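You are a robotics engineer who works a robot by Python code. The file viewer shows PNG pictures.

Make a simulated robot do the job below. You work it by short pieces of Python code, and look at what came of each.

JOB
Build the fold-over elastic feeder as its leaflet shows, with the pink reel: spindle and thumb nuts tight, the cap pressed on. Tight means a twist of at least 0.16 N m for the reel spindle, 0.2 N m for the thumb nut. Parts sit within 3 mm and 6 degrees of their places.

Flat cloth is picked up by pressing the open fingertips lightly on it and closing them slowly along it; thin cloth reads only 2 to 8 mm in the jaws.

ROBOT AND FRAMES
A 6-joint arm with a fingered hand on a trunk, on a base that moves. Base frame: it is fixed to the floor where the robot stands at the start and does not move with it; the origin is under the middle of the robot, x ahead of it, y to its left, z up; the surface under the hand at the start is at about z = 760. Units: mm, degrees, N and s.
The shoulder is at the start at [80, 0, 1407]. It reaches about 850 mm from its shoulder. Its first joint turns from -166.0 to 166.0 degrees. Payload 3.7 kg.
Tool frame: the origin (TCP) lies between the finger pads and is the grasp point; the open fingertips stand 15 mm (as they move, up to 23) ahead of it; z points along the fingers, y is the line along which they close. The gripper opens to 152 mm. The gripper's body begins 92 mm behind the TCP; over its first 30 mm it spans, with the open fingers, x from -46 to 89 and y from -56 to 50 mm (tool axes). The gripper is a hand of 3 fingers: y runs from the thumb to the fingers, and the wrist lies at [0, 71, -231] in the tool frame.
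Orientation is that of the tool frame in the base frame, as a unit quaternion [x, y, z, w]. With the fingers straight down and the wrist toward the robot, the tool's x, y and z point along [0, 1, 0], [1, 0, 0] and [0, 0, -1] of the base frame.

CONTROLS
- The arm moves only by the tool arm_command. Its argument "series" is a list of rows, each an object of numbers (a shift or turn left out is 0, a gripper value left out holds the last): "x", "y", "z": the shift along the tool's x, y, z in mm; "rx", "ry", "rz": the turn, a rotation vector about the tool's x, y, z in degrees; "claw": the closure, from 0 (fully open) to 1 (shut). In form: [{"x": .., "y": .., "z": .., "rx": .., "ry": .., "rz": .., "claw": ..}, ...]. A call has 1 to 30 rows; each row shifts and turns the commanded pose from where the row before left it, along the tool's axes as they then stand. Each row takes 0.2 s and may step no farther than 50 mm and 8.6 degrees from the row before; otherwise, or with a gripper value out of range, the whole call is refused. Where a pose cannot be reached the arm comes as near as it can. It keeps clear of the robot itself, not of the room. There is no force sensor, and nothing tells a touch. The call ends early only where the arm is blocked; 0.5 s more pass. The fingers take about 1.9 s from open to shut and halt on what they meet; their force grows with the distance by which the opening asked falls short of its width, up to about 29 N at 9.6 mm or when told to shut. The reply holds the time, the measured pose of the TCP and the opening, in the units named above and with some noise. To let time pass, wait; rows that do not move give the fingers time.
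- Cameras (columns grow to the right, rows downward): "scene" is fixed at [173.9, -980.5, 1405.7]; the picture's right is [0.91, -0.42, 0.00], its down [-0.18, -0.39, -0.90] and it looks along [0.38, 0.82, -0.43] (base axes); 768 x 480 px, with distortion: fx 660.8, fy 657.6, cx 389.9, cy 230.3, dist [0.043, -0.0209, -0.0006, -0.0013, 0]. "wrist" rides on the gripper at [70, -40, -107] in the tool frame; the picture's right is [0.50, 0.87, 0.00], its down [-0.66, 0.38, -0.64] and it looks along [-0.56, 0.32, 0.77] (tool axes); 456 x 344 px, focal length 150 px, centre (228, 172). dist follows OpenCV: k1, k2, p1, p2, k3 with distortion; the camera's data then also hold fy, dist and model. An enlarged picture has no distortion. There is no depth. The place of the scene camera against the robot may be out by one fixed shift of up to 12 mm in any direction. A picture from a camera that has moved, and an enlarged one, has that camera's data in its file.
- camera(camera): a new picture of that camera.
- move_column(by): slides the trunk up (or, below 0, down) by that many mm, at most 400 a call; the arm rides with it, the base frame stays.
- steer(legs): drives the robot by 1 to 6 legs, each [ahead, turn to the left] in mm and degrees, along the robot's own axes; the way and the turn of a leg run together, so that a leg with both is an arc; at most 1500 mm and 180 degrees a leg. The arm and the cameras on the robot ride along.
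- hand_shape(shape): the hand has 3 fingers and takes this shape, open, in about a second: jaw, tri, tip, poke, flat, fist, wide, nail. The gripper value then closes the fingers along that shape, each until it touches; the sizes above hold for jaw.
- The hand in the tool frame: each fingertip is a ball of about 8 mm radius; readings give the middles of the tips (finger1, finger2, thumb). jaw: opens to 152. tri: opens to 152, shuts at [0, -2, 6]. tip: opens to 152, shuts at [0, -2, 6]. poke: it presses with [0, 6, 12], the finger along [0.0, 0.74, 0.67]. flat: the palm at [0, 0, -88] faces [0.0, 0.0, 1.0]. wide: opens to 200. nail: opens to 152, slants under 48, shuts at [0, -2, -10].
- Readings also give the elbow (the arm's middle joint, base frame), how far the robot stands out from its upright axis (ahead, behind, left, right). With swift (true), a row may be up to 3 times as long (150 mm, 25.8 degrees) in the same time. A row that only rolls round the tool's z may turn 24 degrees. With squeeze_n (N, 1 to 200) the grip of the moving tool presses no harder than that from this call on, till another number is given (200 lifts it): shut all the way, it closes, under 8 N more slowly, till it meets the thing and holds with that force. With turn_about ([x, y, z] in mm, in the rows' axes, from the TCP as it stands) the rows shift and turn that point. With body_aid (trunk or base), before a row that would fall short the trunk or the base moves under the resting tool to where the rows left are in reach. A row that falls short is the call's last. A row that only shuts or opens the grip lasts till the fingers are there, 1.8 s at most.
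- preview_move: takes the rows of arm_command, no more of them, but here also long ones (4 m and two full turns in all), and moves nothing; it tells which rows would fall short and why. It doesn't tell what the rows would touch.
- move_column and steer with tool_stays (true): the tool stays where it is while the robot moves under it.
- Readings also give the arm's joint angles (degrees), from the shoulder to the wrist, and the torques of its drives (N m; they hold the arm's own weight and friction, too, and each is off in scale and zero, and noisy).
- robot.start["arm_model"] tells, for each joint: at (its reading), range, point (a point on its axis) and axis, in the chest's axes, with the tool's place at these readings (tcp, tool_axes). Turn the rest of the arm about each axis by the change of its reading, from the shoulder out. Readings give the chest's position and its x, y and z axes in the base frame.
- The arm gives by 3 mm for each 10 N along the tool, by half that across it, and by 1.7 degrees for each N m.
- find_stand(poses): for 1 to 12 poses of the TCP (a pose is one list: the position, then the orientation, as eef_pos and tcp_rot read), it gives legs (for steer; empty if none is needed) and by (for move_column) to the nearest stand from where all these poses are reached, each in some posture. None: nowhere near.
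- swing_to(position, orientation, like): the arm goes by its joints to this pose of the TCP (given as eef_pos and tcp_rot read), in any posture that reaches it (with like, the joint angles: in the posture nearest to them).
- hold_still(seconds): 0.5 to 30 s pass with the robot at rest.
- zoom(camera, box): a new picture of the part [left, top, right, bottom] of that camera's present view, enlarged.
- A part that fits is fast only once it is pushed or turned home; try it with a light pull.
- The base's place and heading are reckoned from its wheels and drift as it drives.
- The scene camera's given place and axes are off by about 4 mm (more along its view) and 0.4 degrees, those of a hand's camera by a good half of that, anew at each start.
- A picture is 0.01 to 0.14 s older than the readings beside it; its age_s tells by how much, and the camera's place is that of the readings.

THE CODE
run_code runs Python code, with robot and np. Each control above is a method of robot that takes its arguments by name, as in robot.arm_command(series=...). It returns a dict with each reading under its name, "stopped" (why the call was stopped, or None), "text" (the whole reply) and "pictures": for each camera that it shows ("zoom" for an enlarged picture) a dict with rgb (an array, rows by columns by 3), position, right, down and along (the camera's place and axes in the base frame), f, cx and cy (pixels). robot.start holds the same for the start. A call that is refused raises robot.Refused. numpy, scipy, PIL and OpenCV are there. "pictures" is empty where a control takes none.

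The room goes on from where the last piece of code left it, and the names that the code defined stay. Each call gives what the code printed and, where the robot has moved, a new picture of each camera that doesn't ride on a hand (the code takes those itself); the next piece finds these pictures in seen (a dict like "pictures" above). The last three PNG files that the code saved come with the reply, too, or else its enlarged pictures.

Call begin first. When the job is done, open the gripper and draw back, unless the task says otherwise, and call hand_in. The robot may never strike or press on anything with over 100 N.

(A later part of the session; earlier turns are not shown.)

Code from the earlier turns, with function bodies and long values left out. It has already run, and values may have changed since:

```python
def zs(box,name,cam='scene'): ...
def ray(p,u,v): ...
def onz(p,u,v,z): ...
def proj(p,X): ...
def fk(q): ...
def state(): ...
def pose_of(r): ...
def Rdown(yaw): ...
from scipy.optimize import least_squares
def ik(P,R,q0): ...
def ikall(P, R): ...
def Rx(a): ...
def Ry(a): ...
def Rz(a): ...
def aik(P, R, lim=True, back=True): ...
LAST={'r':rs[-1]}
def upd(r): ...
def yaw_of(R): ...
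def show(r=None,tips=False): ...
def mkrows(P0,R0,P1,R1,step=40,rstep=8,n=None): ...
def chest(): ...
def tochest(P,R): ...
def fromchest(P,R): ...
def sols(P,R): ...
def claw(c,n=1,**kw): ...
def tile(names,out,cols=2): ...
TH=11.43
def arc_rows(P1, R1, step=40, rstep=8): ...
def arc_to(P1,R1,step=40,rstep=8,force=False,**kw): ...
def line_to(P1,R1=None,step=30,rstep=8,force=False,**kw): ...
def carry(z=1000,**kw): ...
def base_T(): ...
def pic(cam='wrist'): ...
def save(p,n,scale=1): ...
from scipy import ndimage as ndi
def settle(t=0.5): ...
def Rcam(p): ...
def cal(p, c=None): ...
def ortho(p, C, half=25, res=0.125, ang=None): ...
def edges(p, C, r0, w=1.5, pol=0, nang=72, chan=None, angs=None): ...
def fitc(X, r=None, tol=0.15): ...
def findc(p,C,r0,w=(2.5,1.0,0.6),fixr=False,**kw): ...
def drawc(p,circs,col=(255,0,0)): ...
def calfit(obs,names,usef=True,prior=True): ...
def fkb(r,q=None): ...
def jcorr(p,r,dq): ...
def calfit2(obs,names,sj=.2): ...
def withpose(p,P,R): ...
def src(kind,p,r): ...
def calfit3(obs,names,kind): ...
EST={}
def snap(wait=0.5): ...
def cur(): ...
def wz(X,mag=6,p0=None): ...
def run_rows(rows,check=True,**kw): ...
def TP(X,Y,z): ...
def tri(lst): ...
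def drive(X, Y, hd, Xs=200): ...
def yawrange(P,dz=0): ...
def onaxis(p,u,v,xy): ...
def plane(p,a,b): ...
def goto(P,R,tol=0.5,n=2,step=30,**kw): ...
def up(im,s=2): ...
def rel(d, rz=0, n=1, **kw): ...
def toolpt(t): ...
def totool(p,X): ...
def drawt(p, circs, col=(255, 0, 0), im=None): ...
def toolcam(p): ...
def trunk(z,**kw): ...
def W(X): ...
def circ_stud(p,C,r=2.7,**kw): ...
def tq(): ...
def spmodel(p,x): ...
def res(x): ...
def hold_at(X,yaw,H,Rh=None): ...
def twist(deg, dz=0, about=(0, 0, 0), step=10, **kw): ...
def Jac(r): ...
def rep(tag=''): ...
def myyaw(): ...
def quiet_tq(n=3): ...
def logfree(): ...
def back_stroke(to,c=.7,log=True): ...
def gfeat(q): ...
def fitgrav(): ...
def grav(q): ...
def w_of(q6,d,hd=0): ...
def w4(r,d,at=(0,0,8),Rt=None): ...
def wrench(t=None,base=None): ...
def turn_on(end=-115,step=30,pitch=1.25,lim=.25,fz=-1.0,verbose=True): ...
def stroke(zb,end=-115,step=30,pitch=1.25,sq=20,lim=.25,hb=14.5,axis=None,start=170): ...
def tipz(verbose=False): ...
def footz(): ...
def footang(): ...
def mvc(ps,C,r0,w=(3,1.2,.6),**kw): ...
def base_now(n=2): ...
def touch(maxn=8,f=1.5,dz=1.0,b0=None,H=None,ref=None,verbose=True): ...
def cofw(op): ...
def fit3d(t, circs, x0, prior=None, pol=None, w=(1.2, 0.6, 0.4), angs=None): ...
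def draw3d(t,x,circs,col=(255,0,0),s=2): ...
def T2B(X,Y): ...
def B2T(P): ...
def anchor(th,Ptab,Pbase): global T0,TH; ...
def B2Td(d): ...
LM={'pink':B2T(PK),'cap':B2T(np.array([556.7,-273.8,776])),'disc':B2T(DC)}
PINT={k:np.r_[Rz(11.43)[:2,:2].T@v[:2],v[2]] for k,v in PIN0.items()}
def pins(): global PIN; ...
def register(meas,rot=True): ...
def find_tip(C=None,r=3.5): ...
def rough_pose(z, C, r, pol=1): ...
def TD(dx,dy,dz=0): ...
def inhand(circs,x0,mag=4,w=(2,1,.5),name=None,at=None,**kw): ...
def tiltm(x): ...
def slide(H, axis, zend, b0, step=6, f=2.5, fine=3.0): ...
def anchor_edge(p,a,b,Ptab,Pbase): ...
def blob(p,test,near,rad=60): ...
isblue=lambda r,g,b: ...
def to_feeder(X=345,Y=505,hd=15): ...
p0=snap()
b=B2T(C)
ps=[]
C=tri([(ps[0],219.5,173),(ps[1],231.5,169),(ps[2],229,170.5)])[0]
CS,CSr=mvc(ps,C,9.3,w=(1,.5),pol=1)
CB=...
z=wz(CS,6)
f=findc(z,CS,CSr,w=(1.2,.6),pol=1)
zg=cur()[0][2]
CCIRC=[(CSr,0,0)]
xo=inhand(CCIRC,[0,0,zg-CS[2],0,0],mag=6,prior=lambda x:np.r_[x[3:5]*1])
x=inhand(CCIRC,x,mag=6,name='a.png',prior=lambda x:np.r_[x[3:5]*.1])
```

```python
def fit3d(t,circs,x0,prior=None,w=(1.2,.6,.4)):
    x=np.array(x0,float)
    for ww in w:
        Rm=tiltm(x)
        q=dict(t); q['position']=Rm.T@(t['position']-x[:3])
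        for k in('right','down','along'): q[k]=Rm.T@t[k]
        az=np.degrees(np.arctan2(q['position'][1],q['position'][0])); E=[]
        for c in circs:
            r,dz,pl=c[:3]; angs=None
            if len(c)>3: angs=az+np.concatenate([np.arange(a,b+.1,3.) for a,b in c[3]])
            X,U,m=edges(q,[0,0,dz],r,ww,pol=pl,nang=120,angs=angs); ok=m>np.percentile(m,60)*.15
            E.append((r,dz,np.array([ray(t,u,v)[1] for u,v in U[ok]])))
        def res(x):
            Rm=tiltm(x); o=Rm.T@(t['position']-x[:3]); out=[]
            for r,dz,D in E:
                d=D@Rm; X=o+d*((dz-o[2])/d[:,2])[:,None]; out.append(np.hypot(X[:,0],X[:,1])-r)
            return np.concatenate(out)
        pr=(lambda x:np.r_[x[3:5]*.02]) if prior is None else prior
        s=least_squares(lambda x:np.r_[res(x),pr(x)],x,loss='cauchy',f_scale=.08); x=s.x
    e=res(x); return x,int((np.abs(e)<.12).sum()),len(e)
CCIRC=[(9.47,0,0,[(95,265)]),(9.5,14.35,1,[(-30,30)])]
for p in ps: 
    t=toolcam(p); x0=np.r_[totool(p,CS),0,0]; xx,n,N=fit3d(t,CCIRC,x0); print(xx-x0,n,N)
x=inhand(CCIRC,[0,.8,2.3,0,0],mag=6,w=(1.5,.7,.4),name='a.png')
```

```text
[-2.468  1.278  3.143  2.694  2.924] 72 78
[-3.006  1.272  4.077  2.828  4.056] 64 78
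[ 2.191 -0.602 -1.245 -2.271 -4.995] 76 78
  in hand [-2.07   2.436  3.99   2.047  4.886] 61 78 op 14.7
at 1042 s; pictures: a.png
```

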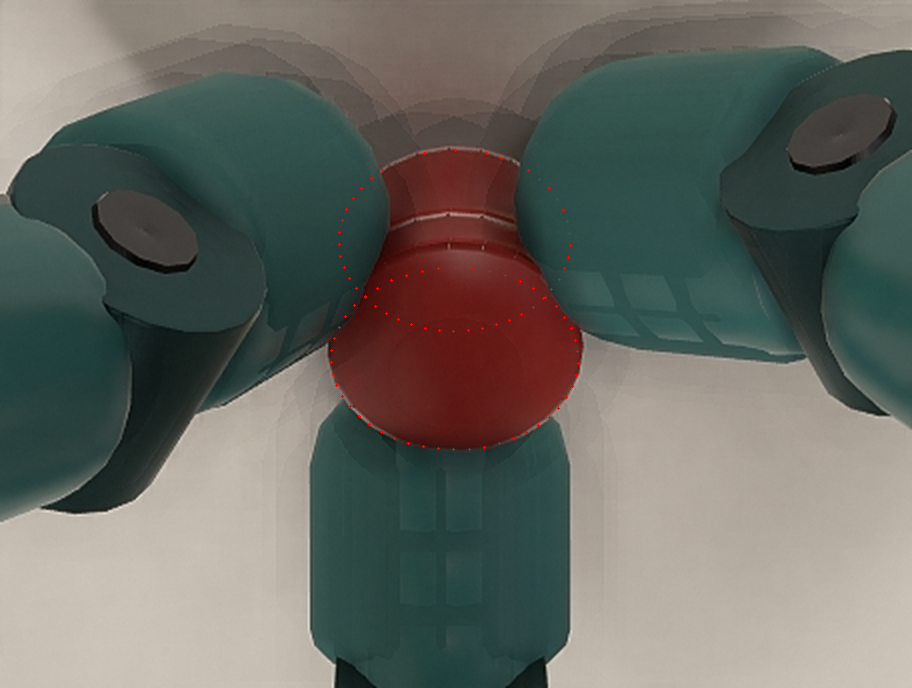

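```python
t=toolcam(wz(toolpt([0,.8,2.3]),6))
def cap_pose(t,l,r,near,far,bot,botu,zs=(1.3,2.3,3.3)):
    for z in zs:
        cu=(l+r)/4; A=onz(t,cu,near/2,z);B=onz(t,cu,far/2,z); c=(A+B)/2; v=proj(t,c)[0][1]
        wdt=np.linalg.norm(onz(t,l/2,v,z)-onz(t,r/2,v,z)); Q=onz(t,botu/2,bot/2,z+14.35); dirn=(A-c)/np.linalg.norm(A-c)
        cb=Q-dirn*9.5; print(z,'c',c,'dia %.2f %.2f'%(np.linalg.norm(A-B),wdt),'bottom',cb,'tilt',np.degrees((cb-c)[:2]/14.35))
cap_pose(t,329,582,244,451,147,452)
print('table views');
t0=toolcam(ps[0]); print(totool(ps[0],CS)); cap_pose(t0,329,549,252,439,173,440,zs=(totool(ps[0],CS)[2],))
im=up(t['rgb'],4)[240:960,600:1250]; save(im,'a.png')
```

```text
1.3 c [0.605 0.888 1.3  ] dia 19.29 18.86 bottom [ 0.165  1.051 15.65 ] tilt [-1.758  0.651]
2.3 c [-0.042  1.284  2.3  ] dia 19.47 19.04 bottom [-0.342  1.362 16.65 ] tilt [-1.198  0.311]
3.3 c [-0.688  1.679  3.3  ] dia 19.65 19.21 bottom [-0.848  1.672 17.65 ] tilt [-0.638 -0.028]
table views
[-1.222  0.959 26.287]
26.286866750774625 c [-1.509  0.869 26.287] dia 18.74 18.88 bottom [-1.649  1.154 40.637] tilt [-0.561  1.14 ]
at 1042 s; pictures: a.png
```

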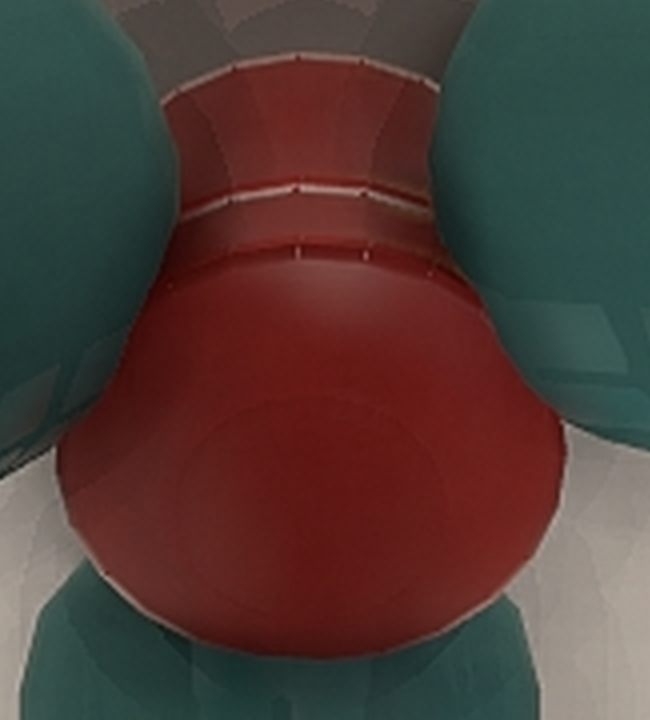

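```python
tref=t
rel([0,0,70],n=5); trunk(1465); carry(z=985,step=25,rstep=5)
m,ims=to_feeder()
b=PINT['tip']; Ts=[]
for d,yaw in (([0,15,890],150),([15,10,890],125),([0,0,893],150)):
    arc_to(TP(b[0]+d[0],b[1]+d[1],d[2]),TH+yaw,step=20,rstep=5); snap(); C,im=find_tip(); Ts.append(C); ims.append(im)
TIP=np.mean(Ts,0); tile(ims,'b.png',3); show(tips=True)
def samebox(tr):
    cur(); p0=EST['p']; raw=tr['raw']; k=raw['f']/p0['raw']['f']
    l=int(round(228-raw['cx']/k)); tp=int(round(172-raw['cy']/k)); 
    p=robot.zoom(camera='wrist',box=[l,tp,l+int(round(456/k)),tp+int(round(344/k))])['pictures']['zoom']
    q=cal(withpose(p,p0['P'],p0['R'])); q['raw']=p; q['P'],q['R'],q['r']=p0['P'],p0['R'],p0['r']; return toolcam(q)
t=samebox(tref); print(t['cx'],tref['cx'],t['cy'],tref['cy']); tile([up(tref['rgb']),up(t['rgb'])],'a.png')
```

```text
base [348.425 507.084  18.512]
3.6596746016762283 61
TH 15.988269127425639 T0 [ 44.03  -20.408] base [330.797 500.763  18.512]
res [0. 0.]
3.6502491859718345 70
TH 15.195077246348411 T0 [ 34.671 -13.824] base [331.139 496.488  19.305]
res [ 0.122 -0.044 -0.122  0.044]
  tip [-0.535 -0.746  0.   ] r 3.54 48
  tip [-0.991 -0.017  0.   ] r 3.50 47
  tip [-0.955 -0.791  0.   ] r 3.56 49
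t 1074.1 P [554.4 902.4 893.5] yaw 165.0 zax [ 0.     0.003 -1.   ] open 15.1 q [-24.1, 13.8, 80.5, -38.4, -82.8, -105.4] base [224.1, 552.1, 34.5] chz 1462.5
   tips [[13.1, 7.5, 4.7], [-12.9, 8.2, 5.4], [-0.9, -13.1, 5.2]] tq [-1.37, 9.45, 0.88, 3.14, -0.48, 0.09, -0.07]
216.0 216.0 223.0 223.0
at 1074 s; pictures: scene, b.png, a.png
```

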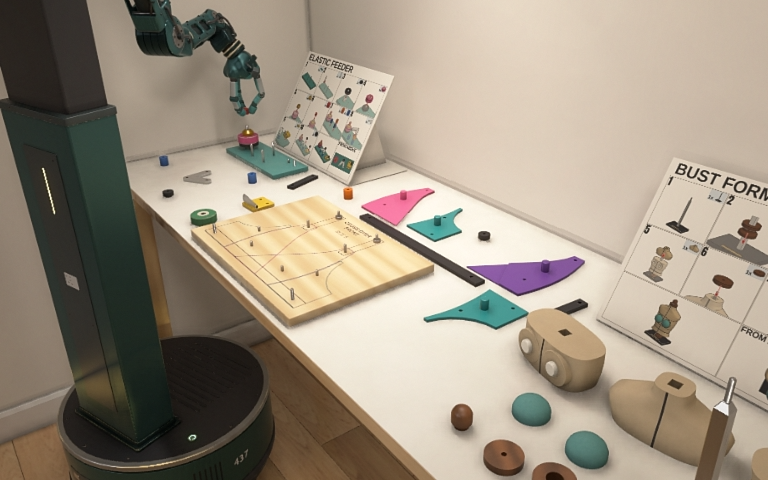

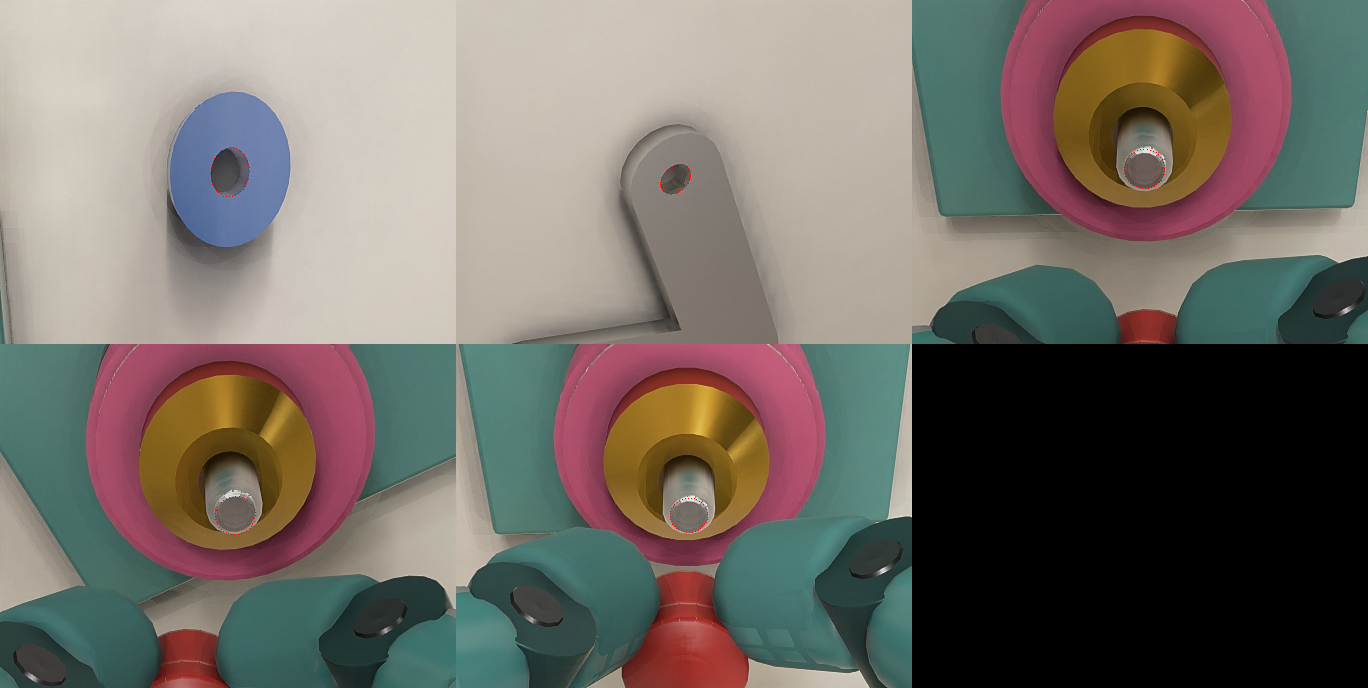

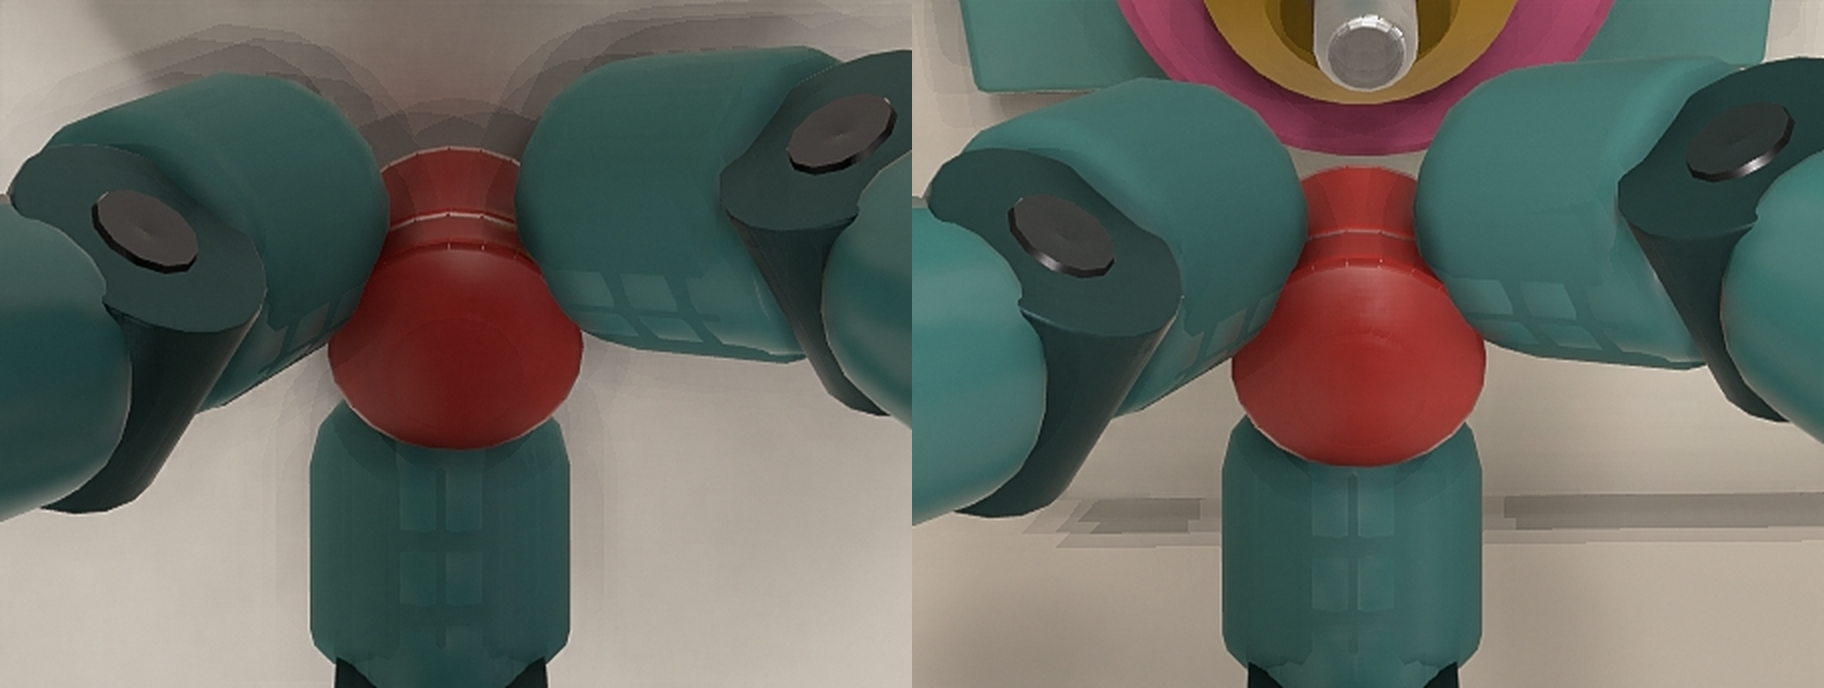

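```python
def cap_auto(z=1.7,name=None):
    t=samebox(tref); im=up(t['rgb'],4).astype(float); r,g,b_=im[...,0],im[...,1],im[...,2]
    m=(r>g*1.55)&(r>b_*1.55)&(r>50)&(b_<g*1.25+4)
    m=ndi.binary_closing(m,iterations=5); lab,n=ndi.label(m); k=lab[760,900]; m=ndi.binary_fill_holes(lab==k)
    vv,uu=np.nonzero(m); low=vv>vv.max()-260; l,rr=uu[low].min()/2,(uu[low].max()+1)/2; far=(vv.max()+1)/2+1.5; bot=vv.min()/2-1; botu=uu[vv<vv.min()+8].mean()/2
    cu=(l+rr)/4; B=onz(t,cu,far/2,z); dirn=t['position']-B; dirn[2]=0; dirn/=np.linalg.norm(dirn); c=B+dirn*9.6
    cb=onz(t,botu/2,bot/2,z+14.35)-dirn*9.5
    print('  cap px',l,rr,far,bot,round(botu),'c',c,'bottom',cb)
    if name: save(up(t['rgb']),name)
    return np.r_[(c[:2]+cb[:2])/2*.5+cb[:2]*.5,z+14.35]
cap_pose(t,321,574,262,467,166,446,zs=(1.7,))
H=cap_auto()
goto(*hold_at(TIP+[0,0,12],150,H),step=15,n=2)
H=cap_auto()
goto(*hold_at(TIP+[0,0,3],150,H),step=5,n=3,tol=.5)
H=cap_auto(); b0=base_now(1)
hit,_=touch(12,f=2,dz=1,b0=b0,H=H,ref=TIP)
cap_auto(name='a.png'); zz=zs([220,105,280,150],'s.png')
```

```text
1.7 c [-1.334  1.334  1.7  ] dia 19.47 19.08 bottom [-1.757  1.607 16.05 ] tilt [-1.692  1.09 ]
  cap px 320.0 574.0 468.0 164.5 446 c [-1.614  1.332  1.7  ] bottom [-1.579  1.642 16.05 ]
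goto err [ 0.4   -0.219  0.425] 0.20 deg
  cap px 319.5 573.5 469.0 160.0 447 c [-1.722  1.354  1.7  ] bottom [-1.21   1.471 16.05 ]
goto err [-0.012 -0.68  -0.122] 0.41 deg
  cap px 319.5 573.5 469.0 165.5 448 c [-1.722  1.354  1.7  ] bottom [-1.579  1.825 16.05 ]
   down 0 [-1.473 -0.271  1.385] [-0.042  0.101 -0.105 -0.003]
   down 1 [-1.605 -0.321  0.284] [-0.071  0.042  0.185  0.001]
   down 2 [-1.057 -0.39  -1.013] [-0.124  0.163  0.004 -0.008]
   down 3 [ 0.055 -0.921 -1.658] [ 0.023  0.097 -0.406 -0.003]
   down 4 [-0.53  -0.637 -2.717] [-0.063  0.117 -0.061 -0.013]
   down 5 [-0.568 -0.705 -2.717] [-0.147  0.085  0.178  0.008]
   down 6 [-0.664 -0.454 -3.724] [-0.175 -1.14  -2.186  0.039]
  cap px 317.5 572.0 470.5 164.0 445 c [-1.918  1.325  1.7  ] bottom [-1.612  1.495 16.05 ]
at 1090 s; pictures: scene, a.png, s.png
```

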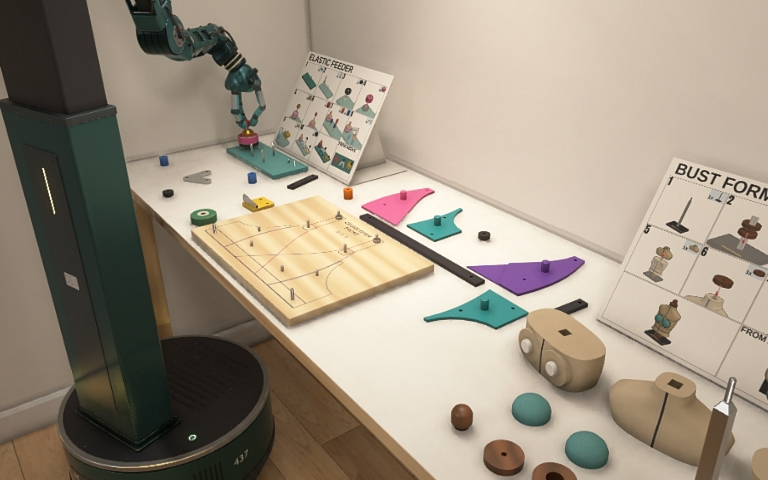

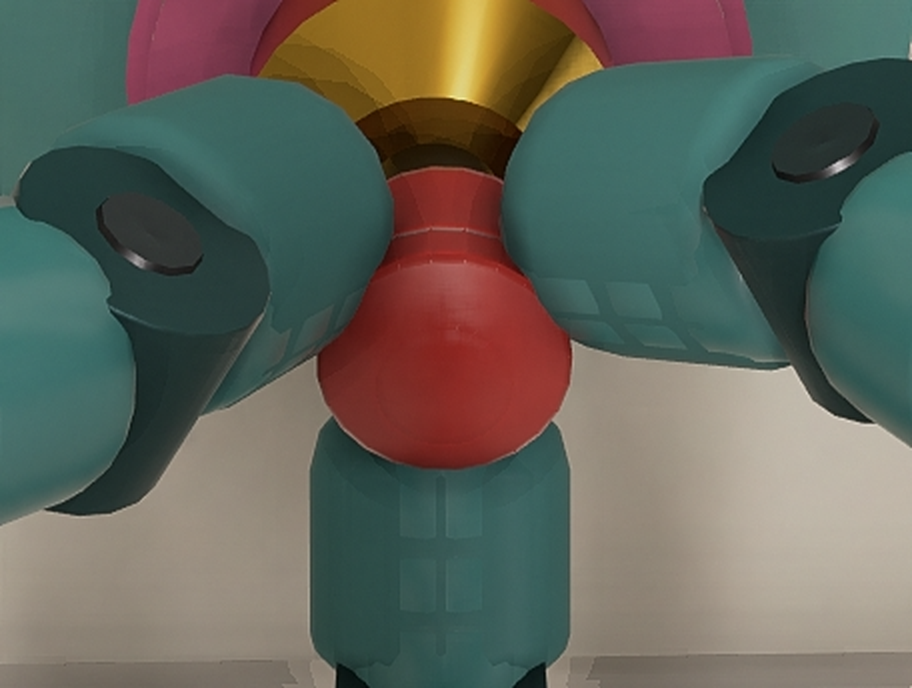

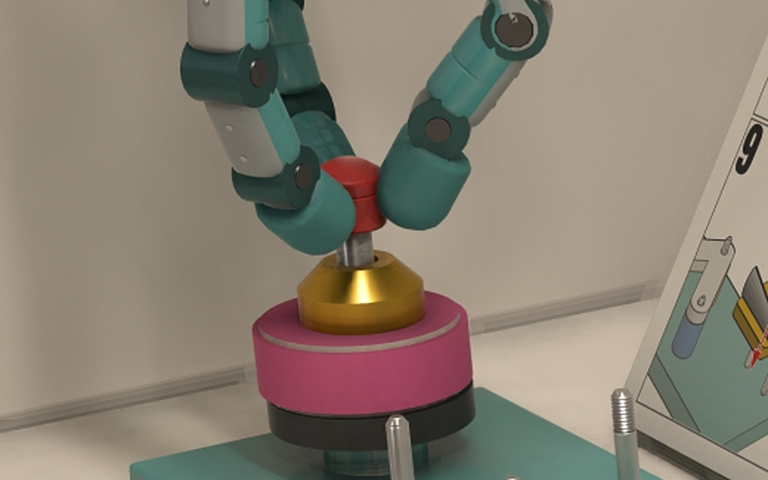

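```python
claw(1,squeeze_n=25); snap(); rel([.3,.5,0])
for i in range(14):
    w=wrench(tq()-b0); lat=-np.clip(w[:2]*.25,-.6,.6)*(np.abs(w[:2])>1.2)
    rel([lat[0],lat[1],-1]); snap(); w=wrench(tq()-b0); print(i,toolpt(H)-TIP,w,LAST['r']['opening'])
    if i%2: cap_auto()
    if w[2]<-16 or toolpt(H)[2]-TIP[2]<-12.5: break
cap_auto(name='a.png'); zz=zs([220,105,280,150],'s.png')
```

```text
0 [-1.191 -0.632 -4.549] [-0.18  -0.086 -0.158 -0.005] 15.0
1 [-0.671  0.171 -6.469] [-0.161 -0.456 -0.051  0.018] 14.9
  cap px 312.5 567.5 481.5 174.5 441 c [-3.084  1.613  1.7  ] bottom [-2.613  1.666 16.05 ]
2 [-0.653 -0.215 -7.417] [-0.643 -1.837 -0.933  0.039] 15.0
3 [-0.869 -0.054 -8.165] [ 0.016 -0.873 -1.152  0.011] 14.8
  cap px 313.5 569.0 481.5 174.5 440 c [-3.04   1.691  1.7  ] bottom [-2.614  1.664 16.05 ]
4 [-0.741  0.109 -9.61 ] [-0.118 -0.289 -0.214  0.001] 14.8
5 [ -0.781  -0.191 -10.396] [-0.173 -0.014  0.247 -0.007] 14.8
  cap px 312.5 586.0 480.5 172.5 441 c [-2.667  2.133  1.7  ] bottom [-2.386  1.693 16.05 ]
6 [ -0.781  -0.19  -10.395] [-0.05   0.016 -0.072  0.   ] 15.2
7 [ -0.801   0.338 -12.548] [-0.109 -0.078 -0.271  0.002] 14.9
  cap px 299.5 603.5 481.0 146.5 432 c [-2.633  2.299  1.7  ] bottom [-0.724 -0.113 16.05 ]
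  cap px 299.5 603.5 481.0 146.5 434 c [-2.633  2.299  1.7  ] bottom [-0.639  0.035 16.05 ]
at 1101 s; pictures: scene, a.png, s.png
```

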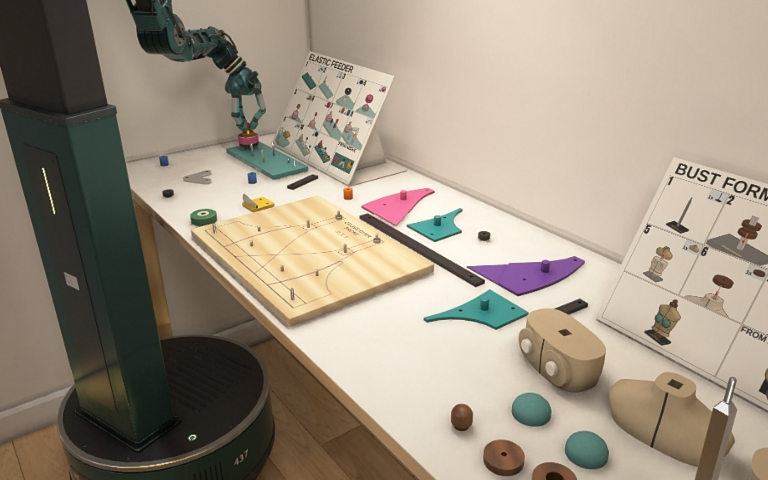

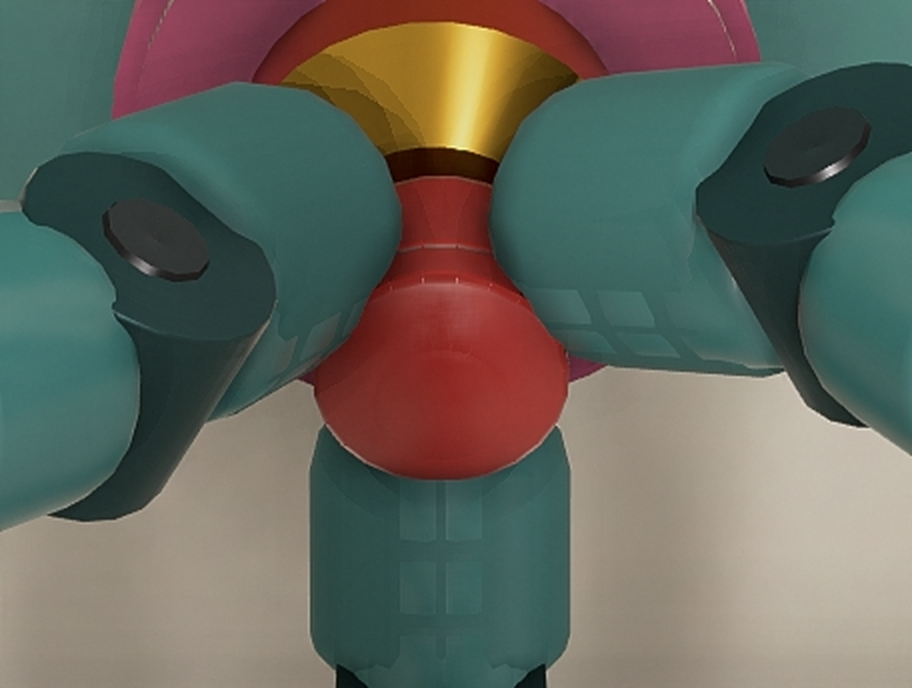

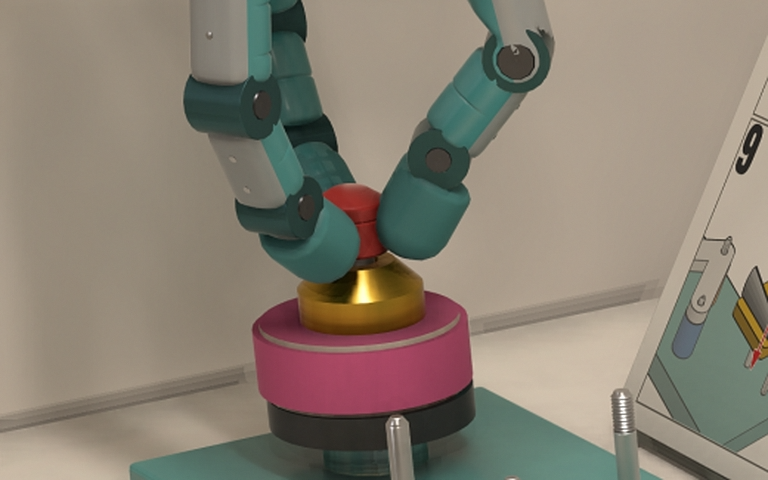

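```python
ims=[]
for i in range(14):
    w=wrench(tq()-b0); lat=-np.clip(w[:2]*.25,-.6,.6)*(np.abs(w[:2])>1.2)
    rel([lat[0],lat[1],-1]); snap(); w=wrench(tq()-b0); print(i,toolpt(H)-TIP,w,LAST['r']['opening'])
    if i%2: ims.append(samebox(tref)['rgb'])
    if w[2]<-16 or toolpt(H)[2]-TIP[2]<-18: break
tile(ims,'a.png',4); zz=zs([220,105,280,150],'s.png')
```

```text
0 [ -0.936   0.191 -13.091] [-0.122  0.144 -1.973  0.002] 15.6
1 [ -0.867   0.351 -13.054] [-0.131  0.174 -2.664  0.019] 15.4
2 [ -0.748   0.609 -13.133] [-0.227  0.105 -4.238 -0.033] 15.5
3 [ -0.331   0.717 -13.018] [-0.145 -0.223 -5.423  0.021] 15.4
4 [ -0.379   0.288 -13.24 ] [-0.338 -0.228 -6.337  0.002] 15.5
5 [ -0.361   0.58  -13.344] [ 0.092  0.214 -8.651  0.018] 15.5
6 [ -0.299   0.811 -13.341] [  0.124   0.509 -10.126   0.003] 15.6
7 [ -0.288   0.803 -13.348] [  0.659   0.749 -11.233  -0.021] 15.4
8 [  0.139   1.047 -14.25 ] [  0.266   0.857 -11.675  -0.026] 15.6
9 [ -0.326   1.162 -14.705] [  1.065   1.622 -13.048  -0.01 ] 15.8
10 [ -0.088   1.129 -14.385] [  1.583   2.657 -16.374  -0.045] 15.9
at 1114 s; pictures: scene, a.png, s.png
```

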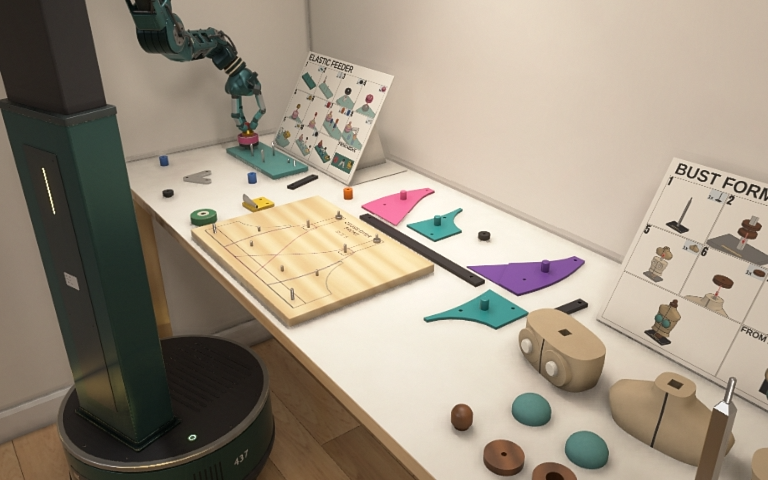

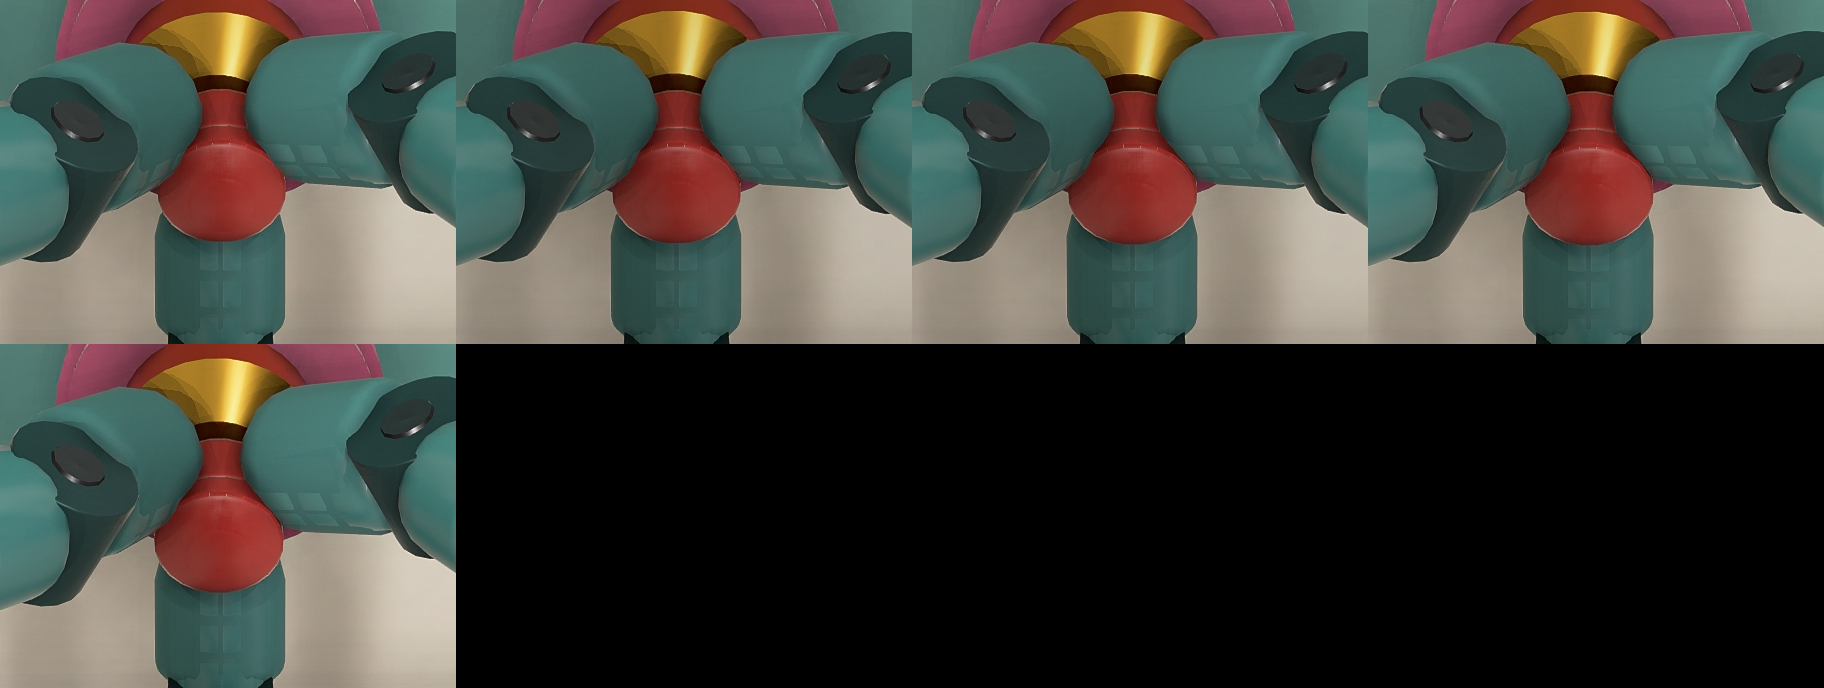

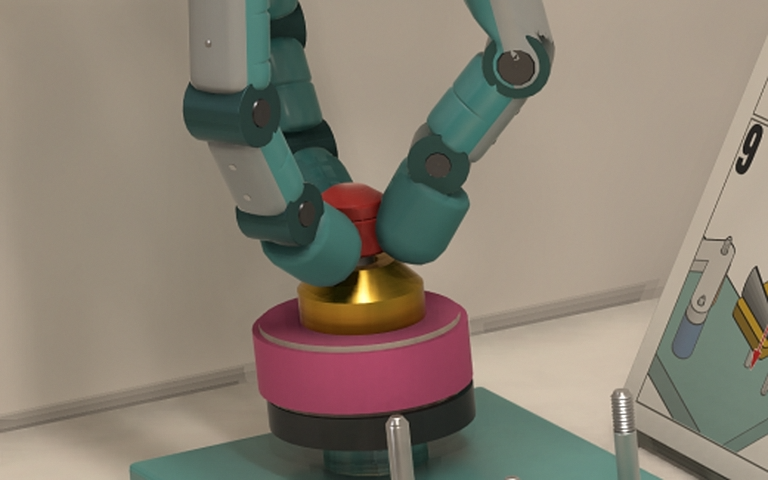

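```python
rel([-.5,-.8,7],n=3); snap(); print(toolpt(H)-TIP,wrench(tq()-b0))
for i in range(9):
    rel([0,0,1]); snap(); w=wrench(tq()-b0); print(i,toolpt(H)-TIP,w,LAST['r']['opening'])
    if w[2]>2.5 or toolpt(H)[2]-TIP[2]>-9.5: break
zz=zs([220,105,280,150],'s.png')
```

```text
[ -0.879  -0.126 -13.627] [-0.091 -0.347 -5.876  0.047]
0 [ -0.703  -0.272 -13.425] [ 0.915 -1.245 -3.942  0.037] 15.5
1 [ -1.092  -0.479 -13.498] [-0.616 -1.552 -1.861  0.061] 15.3
2 [ -0.84   -0.479 -13.379] [ 0.585 -2.587 -0.763  0.078] 15.4
3 [ -0.859  -0.242 -13.413] [-0.095 -0.849 -0.343  0.045] 15.4
4 [ -0.906  -0.245 -13.019] [-1.123 -2.008  2.353  0.065] 15.4
5 [ -1.183  -0.388 -13.208] [-1.167 -2.446  4.058  0.083] 15.4
at 1121 s; pictures: scene, s.png
```

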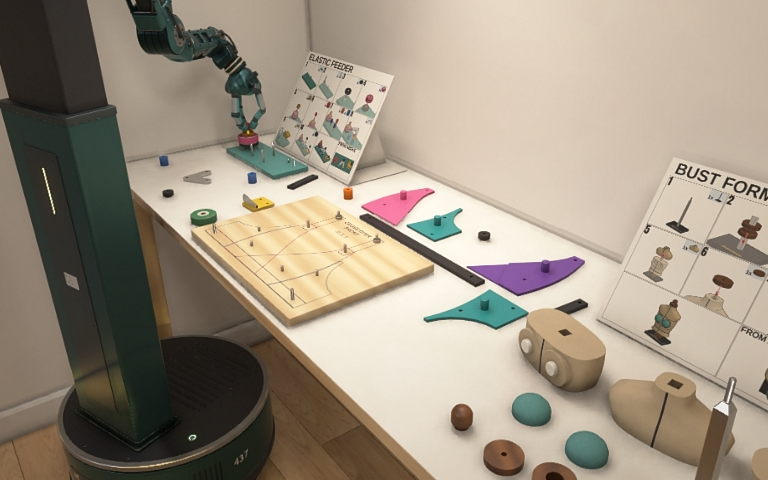

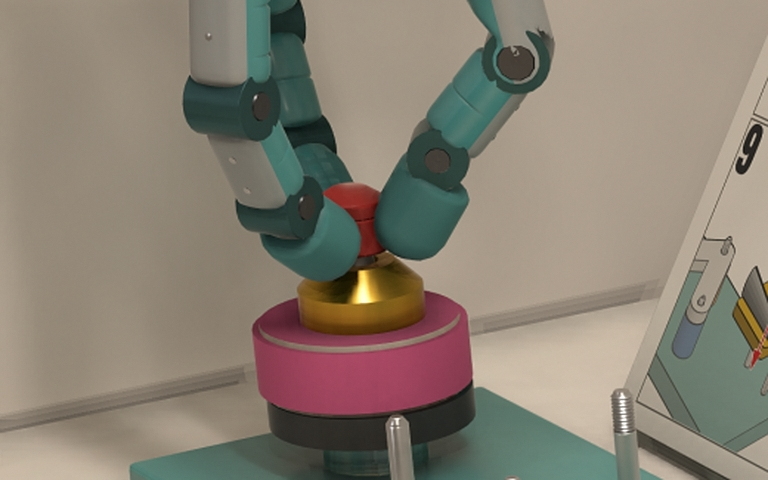

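```python
for i in range(3):
    w=wrench(quiet_tq(2)-b0); print(toolpt(H)-TIP,w)
    if np.hypot(*w[:2])<.9: break
    rel(np.r_[-np.clip(w[:2]*.35,-1,1),0]); 
w=wrench(quiet_tq(2)-b0); print(toolpt(H)-TIP,w)
zz1=robot.zoom(camera='scene',box=[232,115,266,140])['pictures']['zoom']['rgb']
rel([0,0,-9],n=4); snap(); print(toolpt(H)-TIP,wrench(tq()-b0))
rel([0,0,6],n=2); snap(); print(toolpt(H)-TIP,wrench(tq()-b0))
claw(cofw(40),squeeze_n=10); snap(); rel([0,0,45],n=4); snap()
z=wz(np.r_[TIP[:2],845],6); f=findc(z,np.r_[TIP[:2],848.6],9.47,w=(1.5,.6),fixr=True); Q,e=onaxis(z,*proj(z,f['C'])[0],TIP); print('shoulder z',Q[2],e,f['r'],f['n'])
zz2=robot.zoom(camera='scene',box=[232,115,266,140])['pictures']['zoom']['rgb']; tile([zz1,zz2],'s.png'); save(up(z['rgb']),'a.png')
```

```text
[ -1.287  -0.545 -12.865] [-0.896 -2.404  3.505  0.086]
[ -1.193   0.07  -12.675] [ 0.15  -0.461  3.839  0.037]
[ -1.191   0.105 -12.674] [ 0.249 -0.275  3.854  0.025]
[ -0.625   0.743 -15.163] [ 1.287  1.307 -8.96   0.   ]
[ -1.201   0.365 -13.699] [ 0.302  0.419 -1.102  0.   ]
shoulder z 849.3073689932326 0.010707564011408436 9.505973858830375 54
at 1132 s; pictures: scene, s.png, a.png
```

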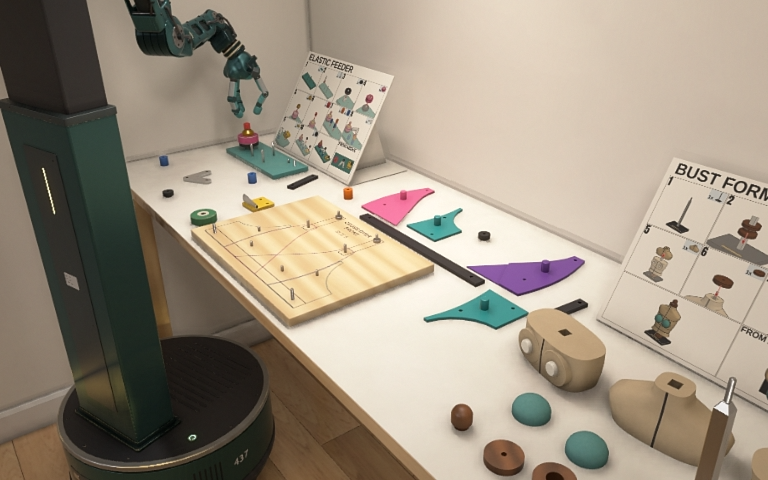

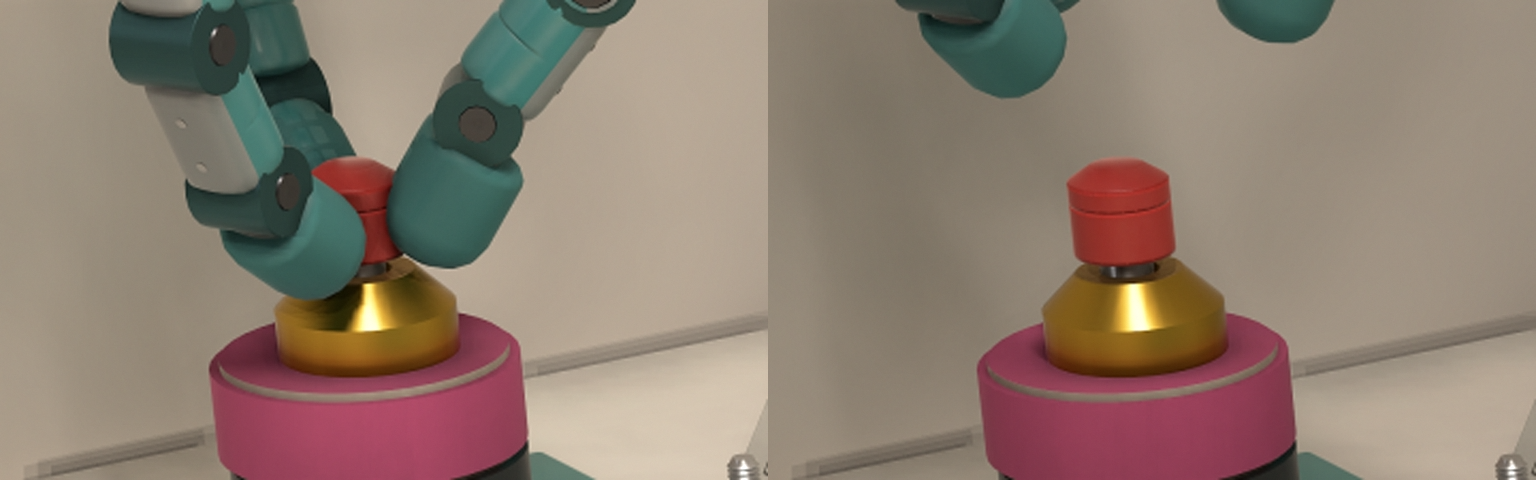

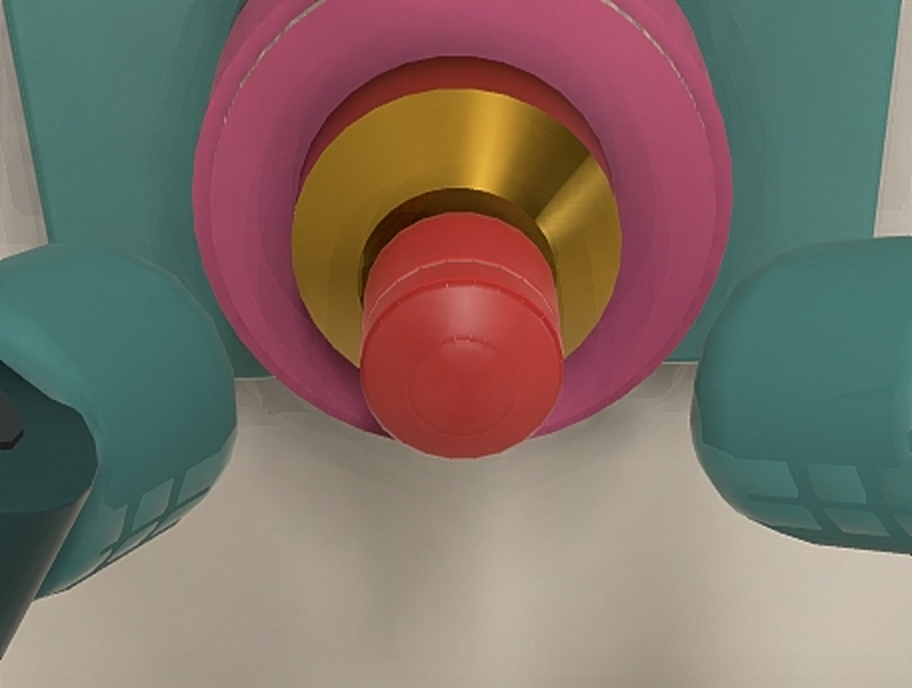

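```python
arc_to(TP(660,620,900),TH+140); snap()
FI={}
for sh,cs_ in (('nail',(.7,.8,.9)),('jaw',(.5,.7,.8,.9))):
    upd(robot.hand_shape(shape=sh))
    for c in cs_:
        claw(c,squeeze_n=10); snap(); FI[sh,c]=(toolcam(wz(toolpt([10,-42,-25]),2.2)),LAST['r']['fingertips'][2],LAST['r']['opening'])
tile([v[0]['rgb'] for v in FI.values()],'a.png',4); print([(k,v[1],v[2]) for k,v in FI.items()])
```

```text
[(('nail', 0.7), [-0.2, -30.7, -10.6], 46.9), (('nail', 0.8), [0.2, -22.9, -10.0], 30.1), (('nail', 0.9), [0.0, -15.6, -10.0], 15.8), (('jaw', 0.5), [0.0, -46.0, 6.5], 75.3), (('jaw', 0.7), [0.0, -31.2, 7.2], 44.9), (('jaw', 0.8), [-0.5, -24.5, 5.8], 30.1), (('jaw', 0.9), [0.2, -15.8, 6.5], 15.6)]
at 1150 s; pictures: scene, a.png
```

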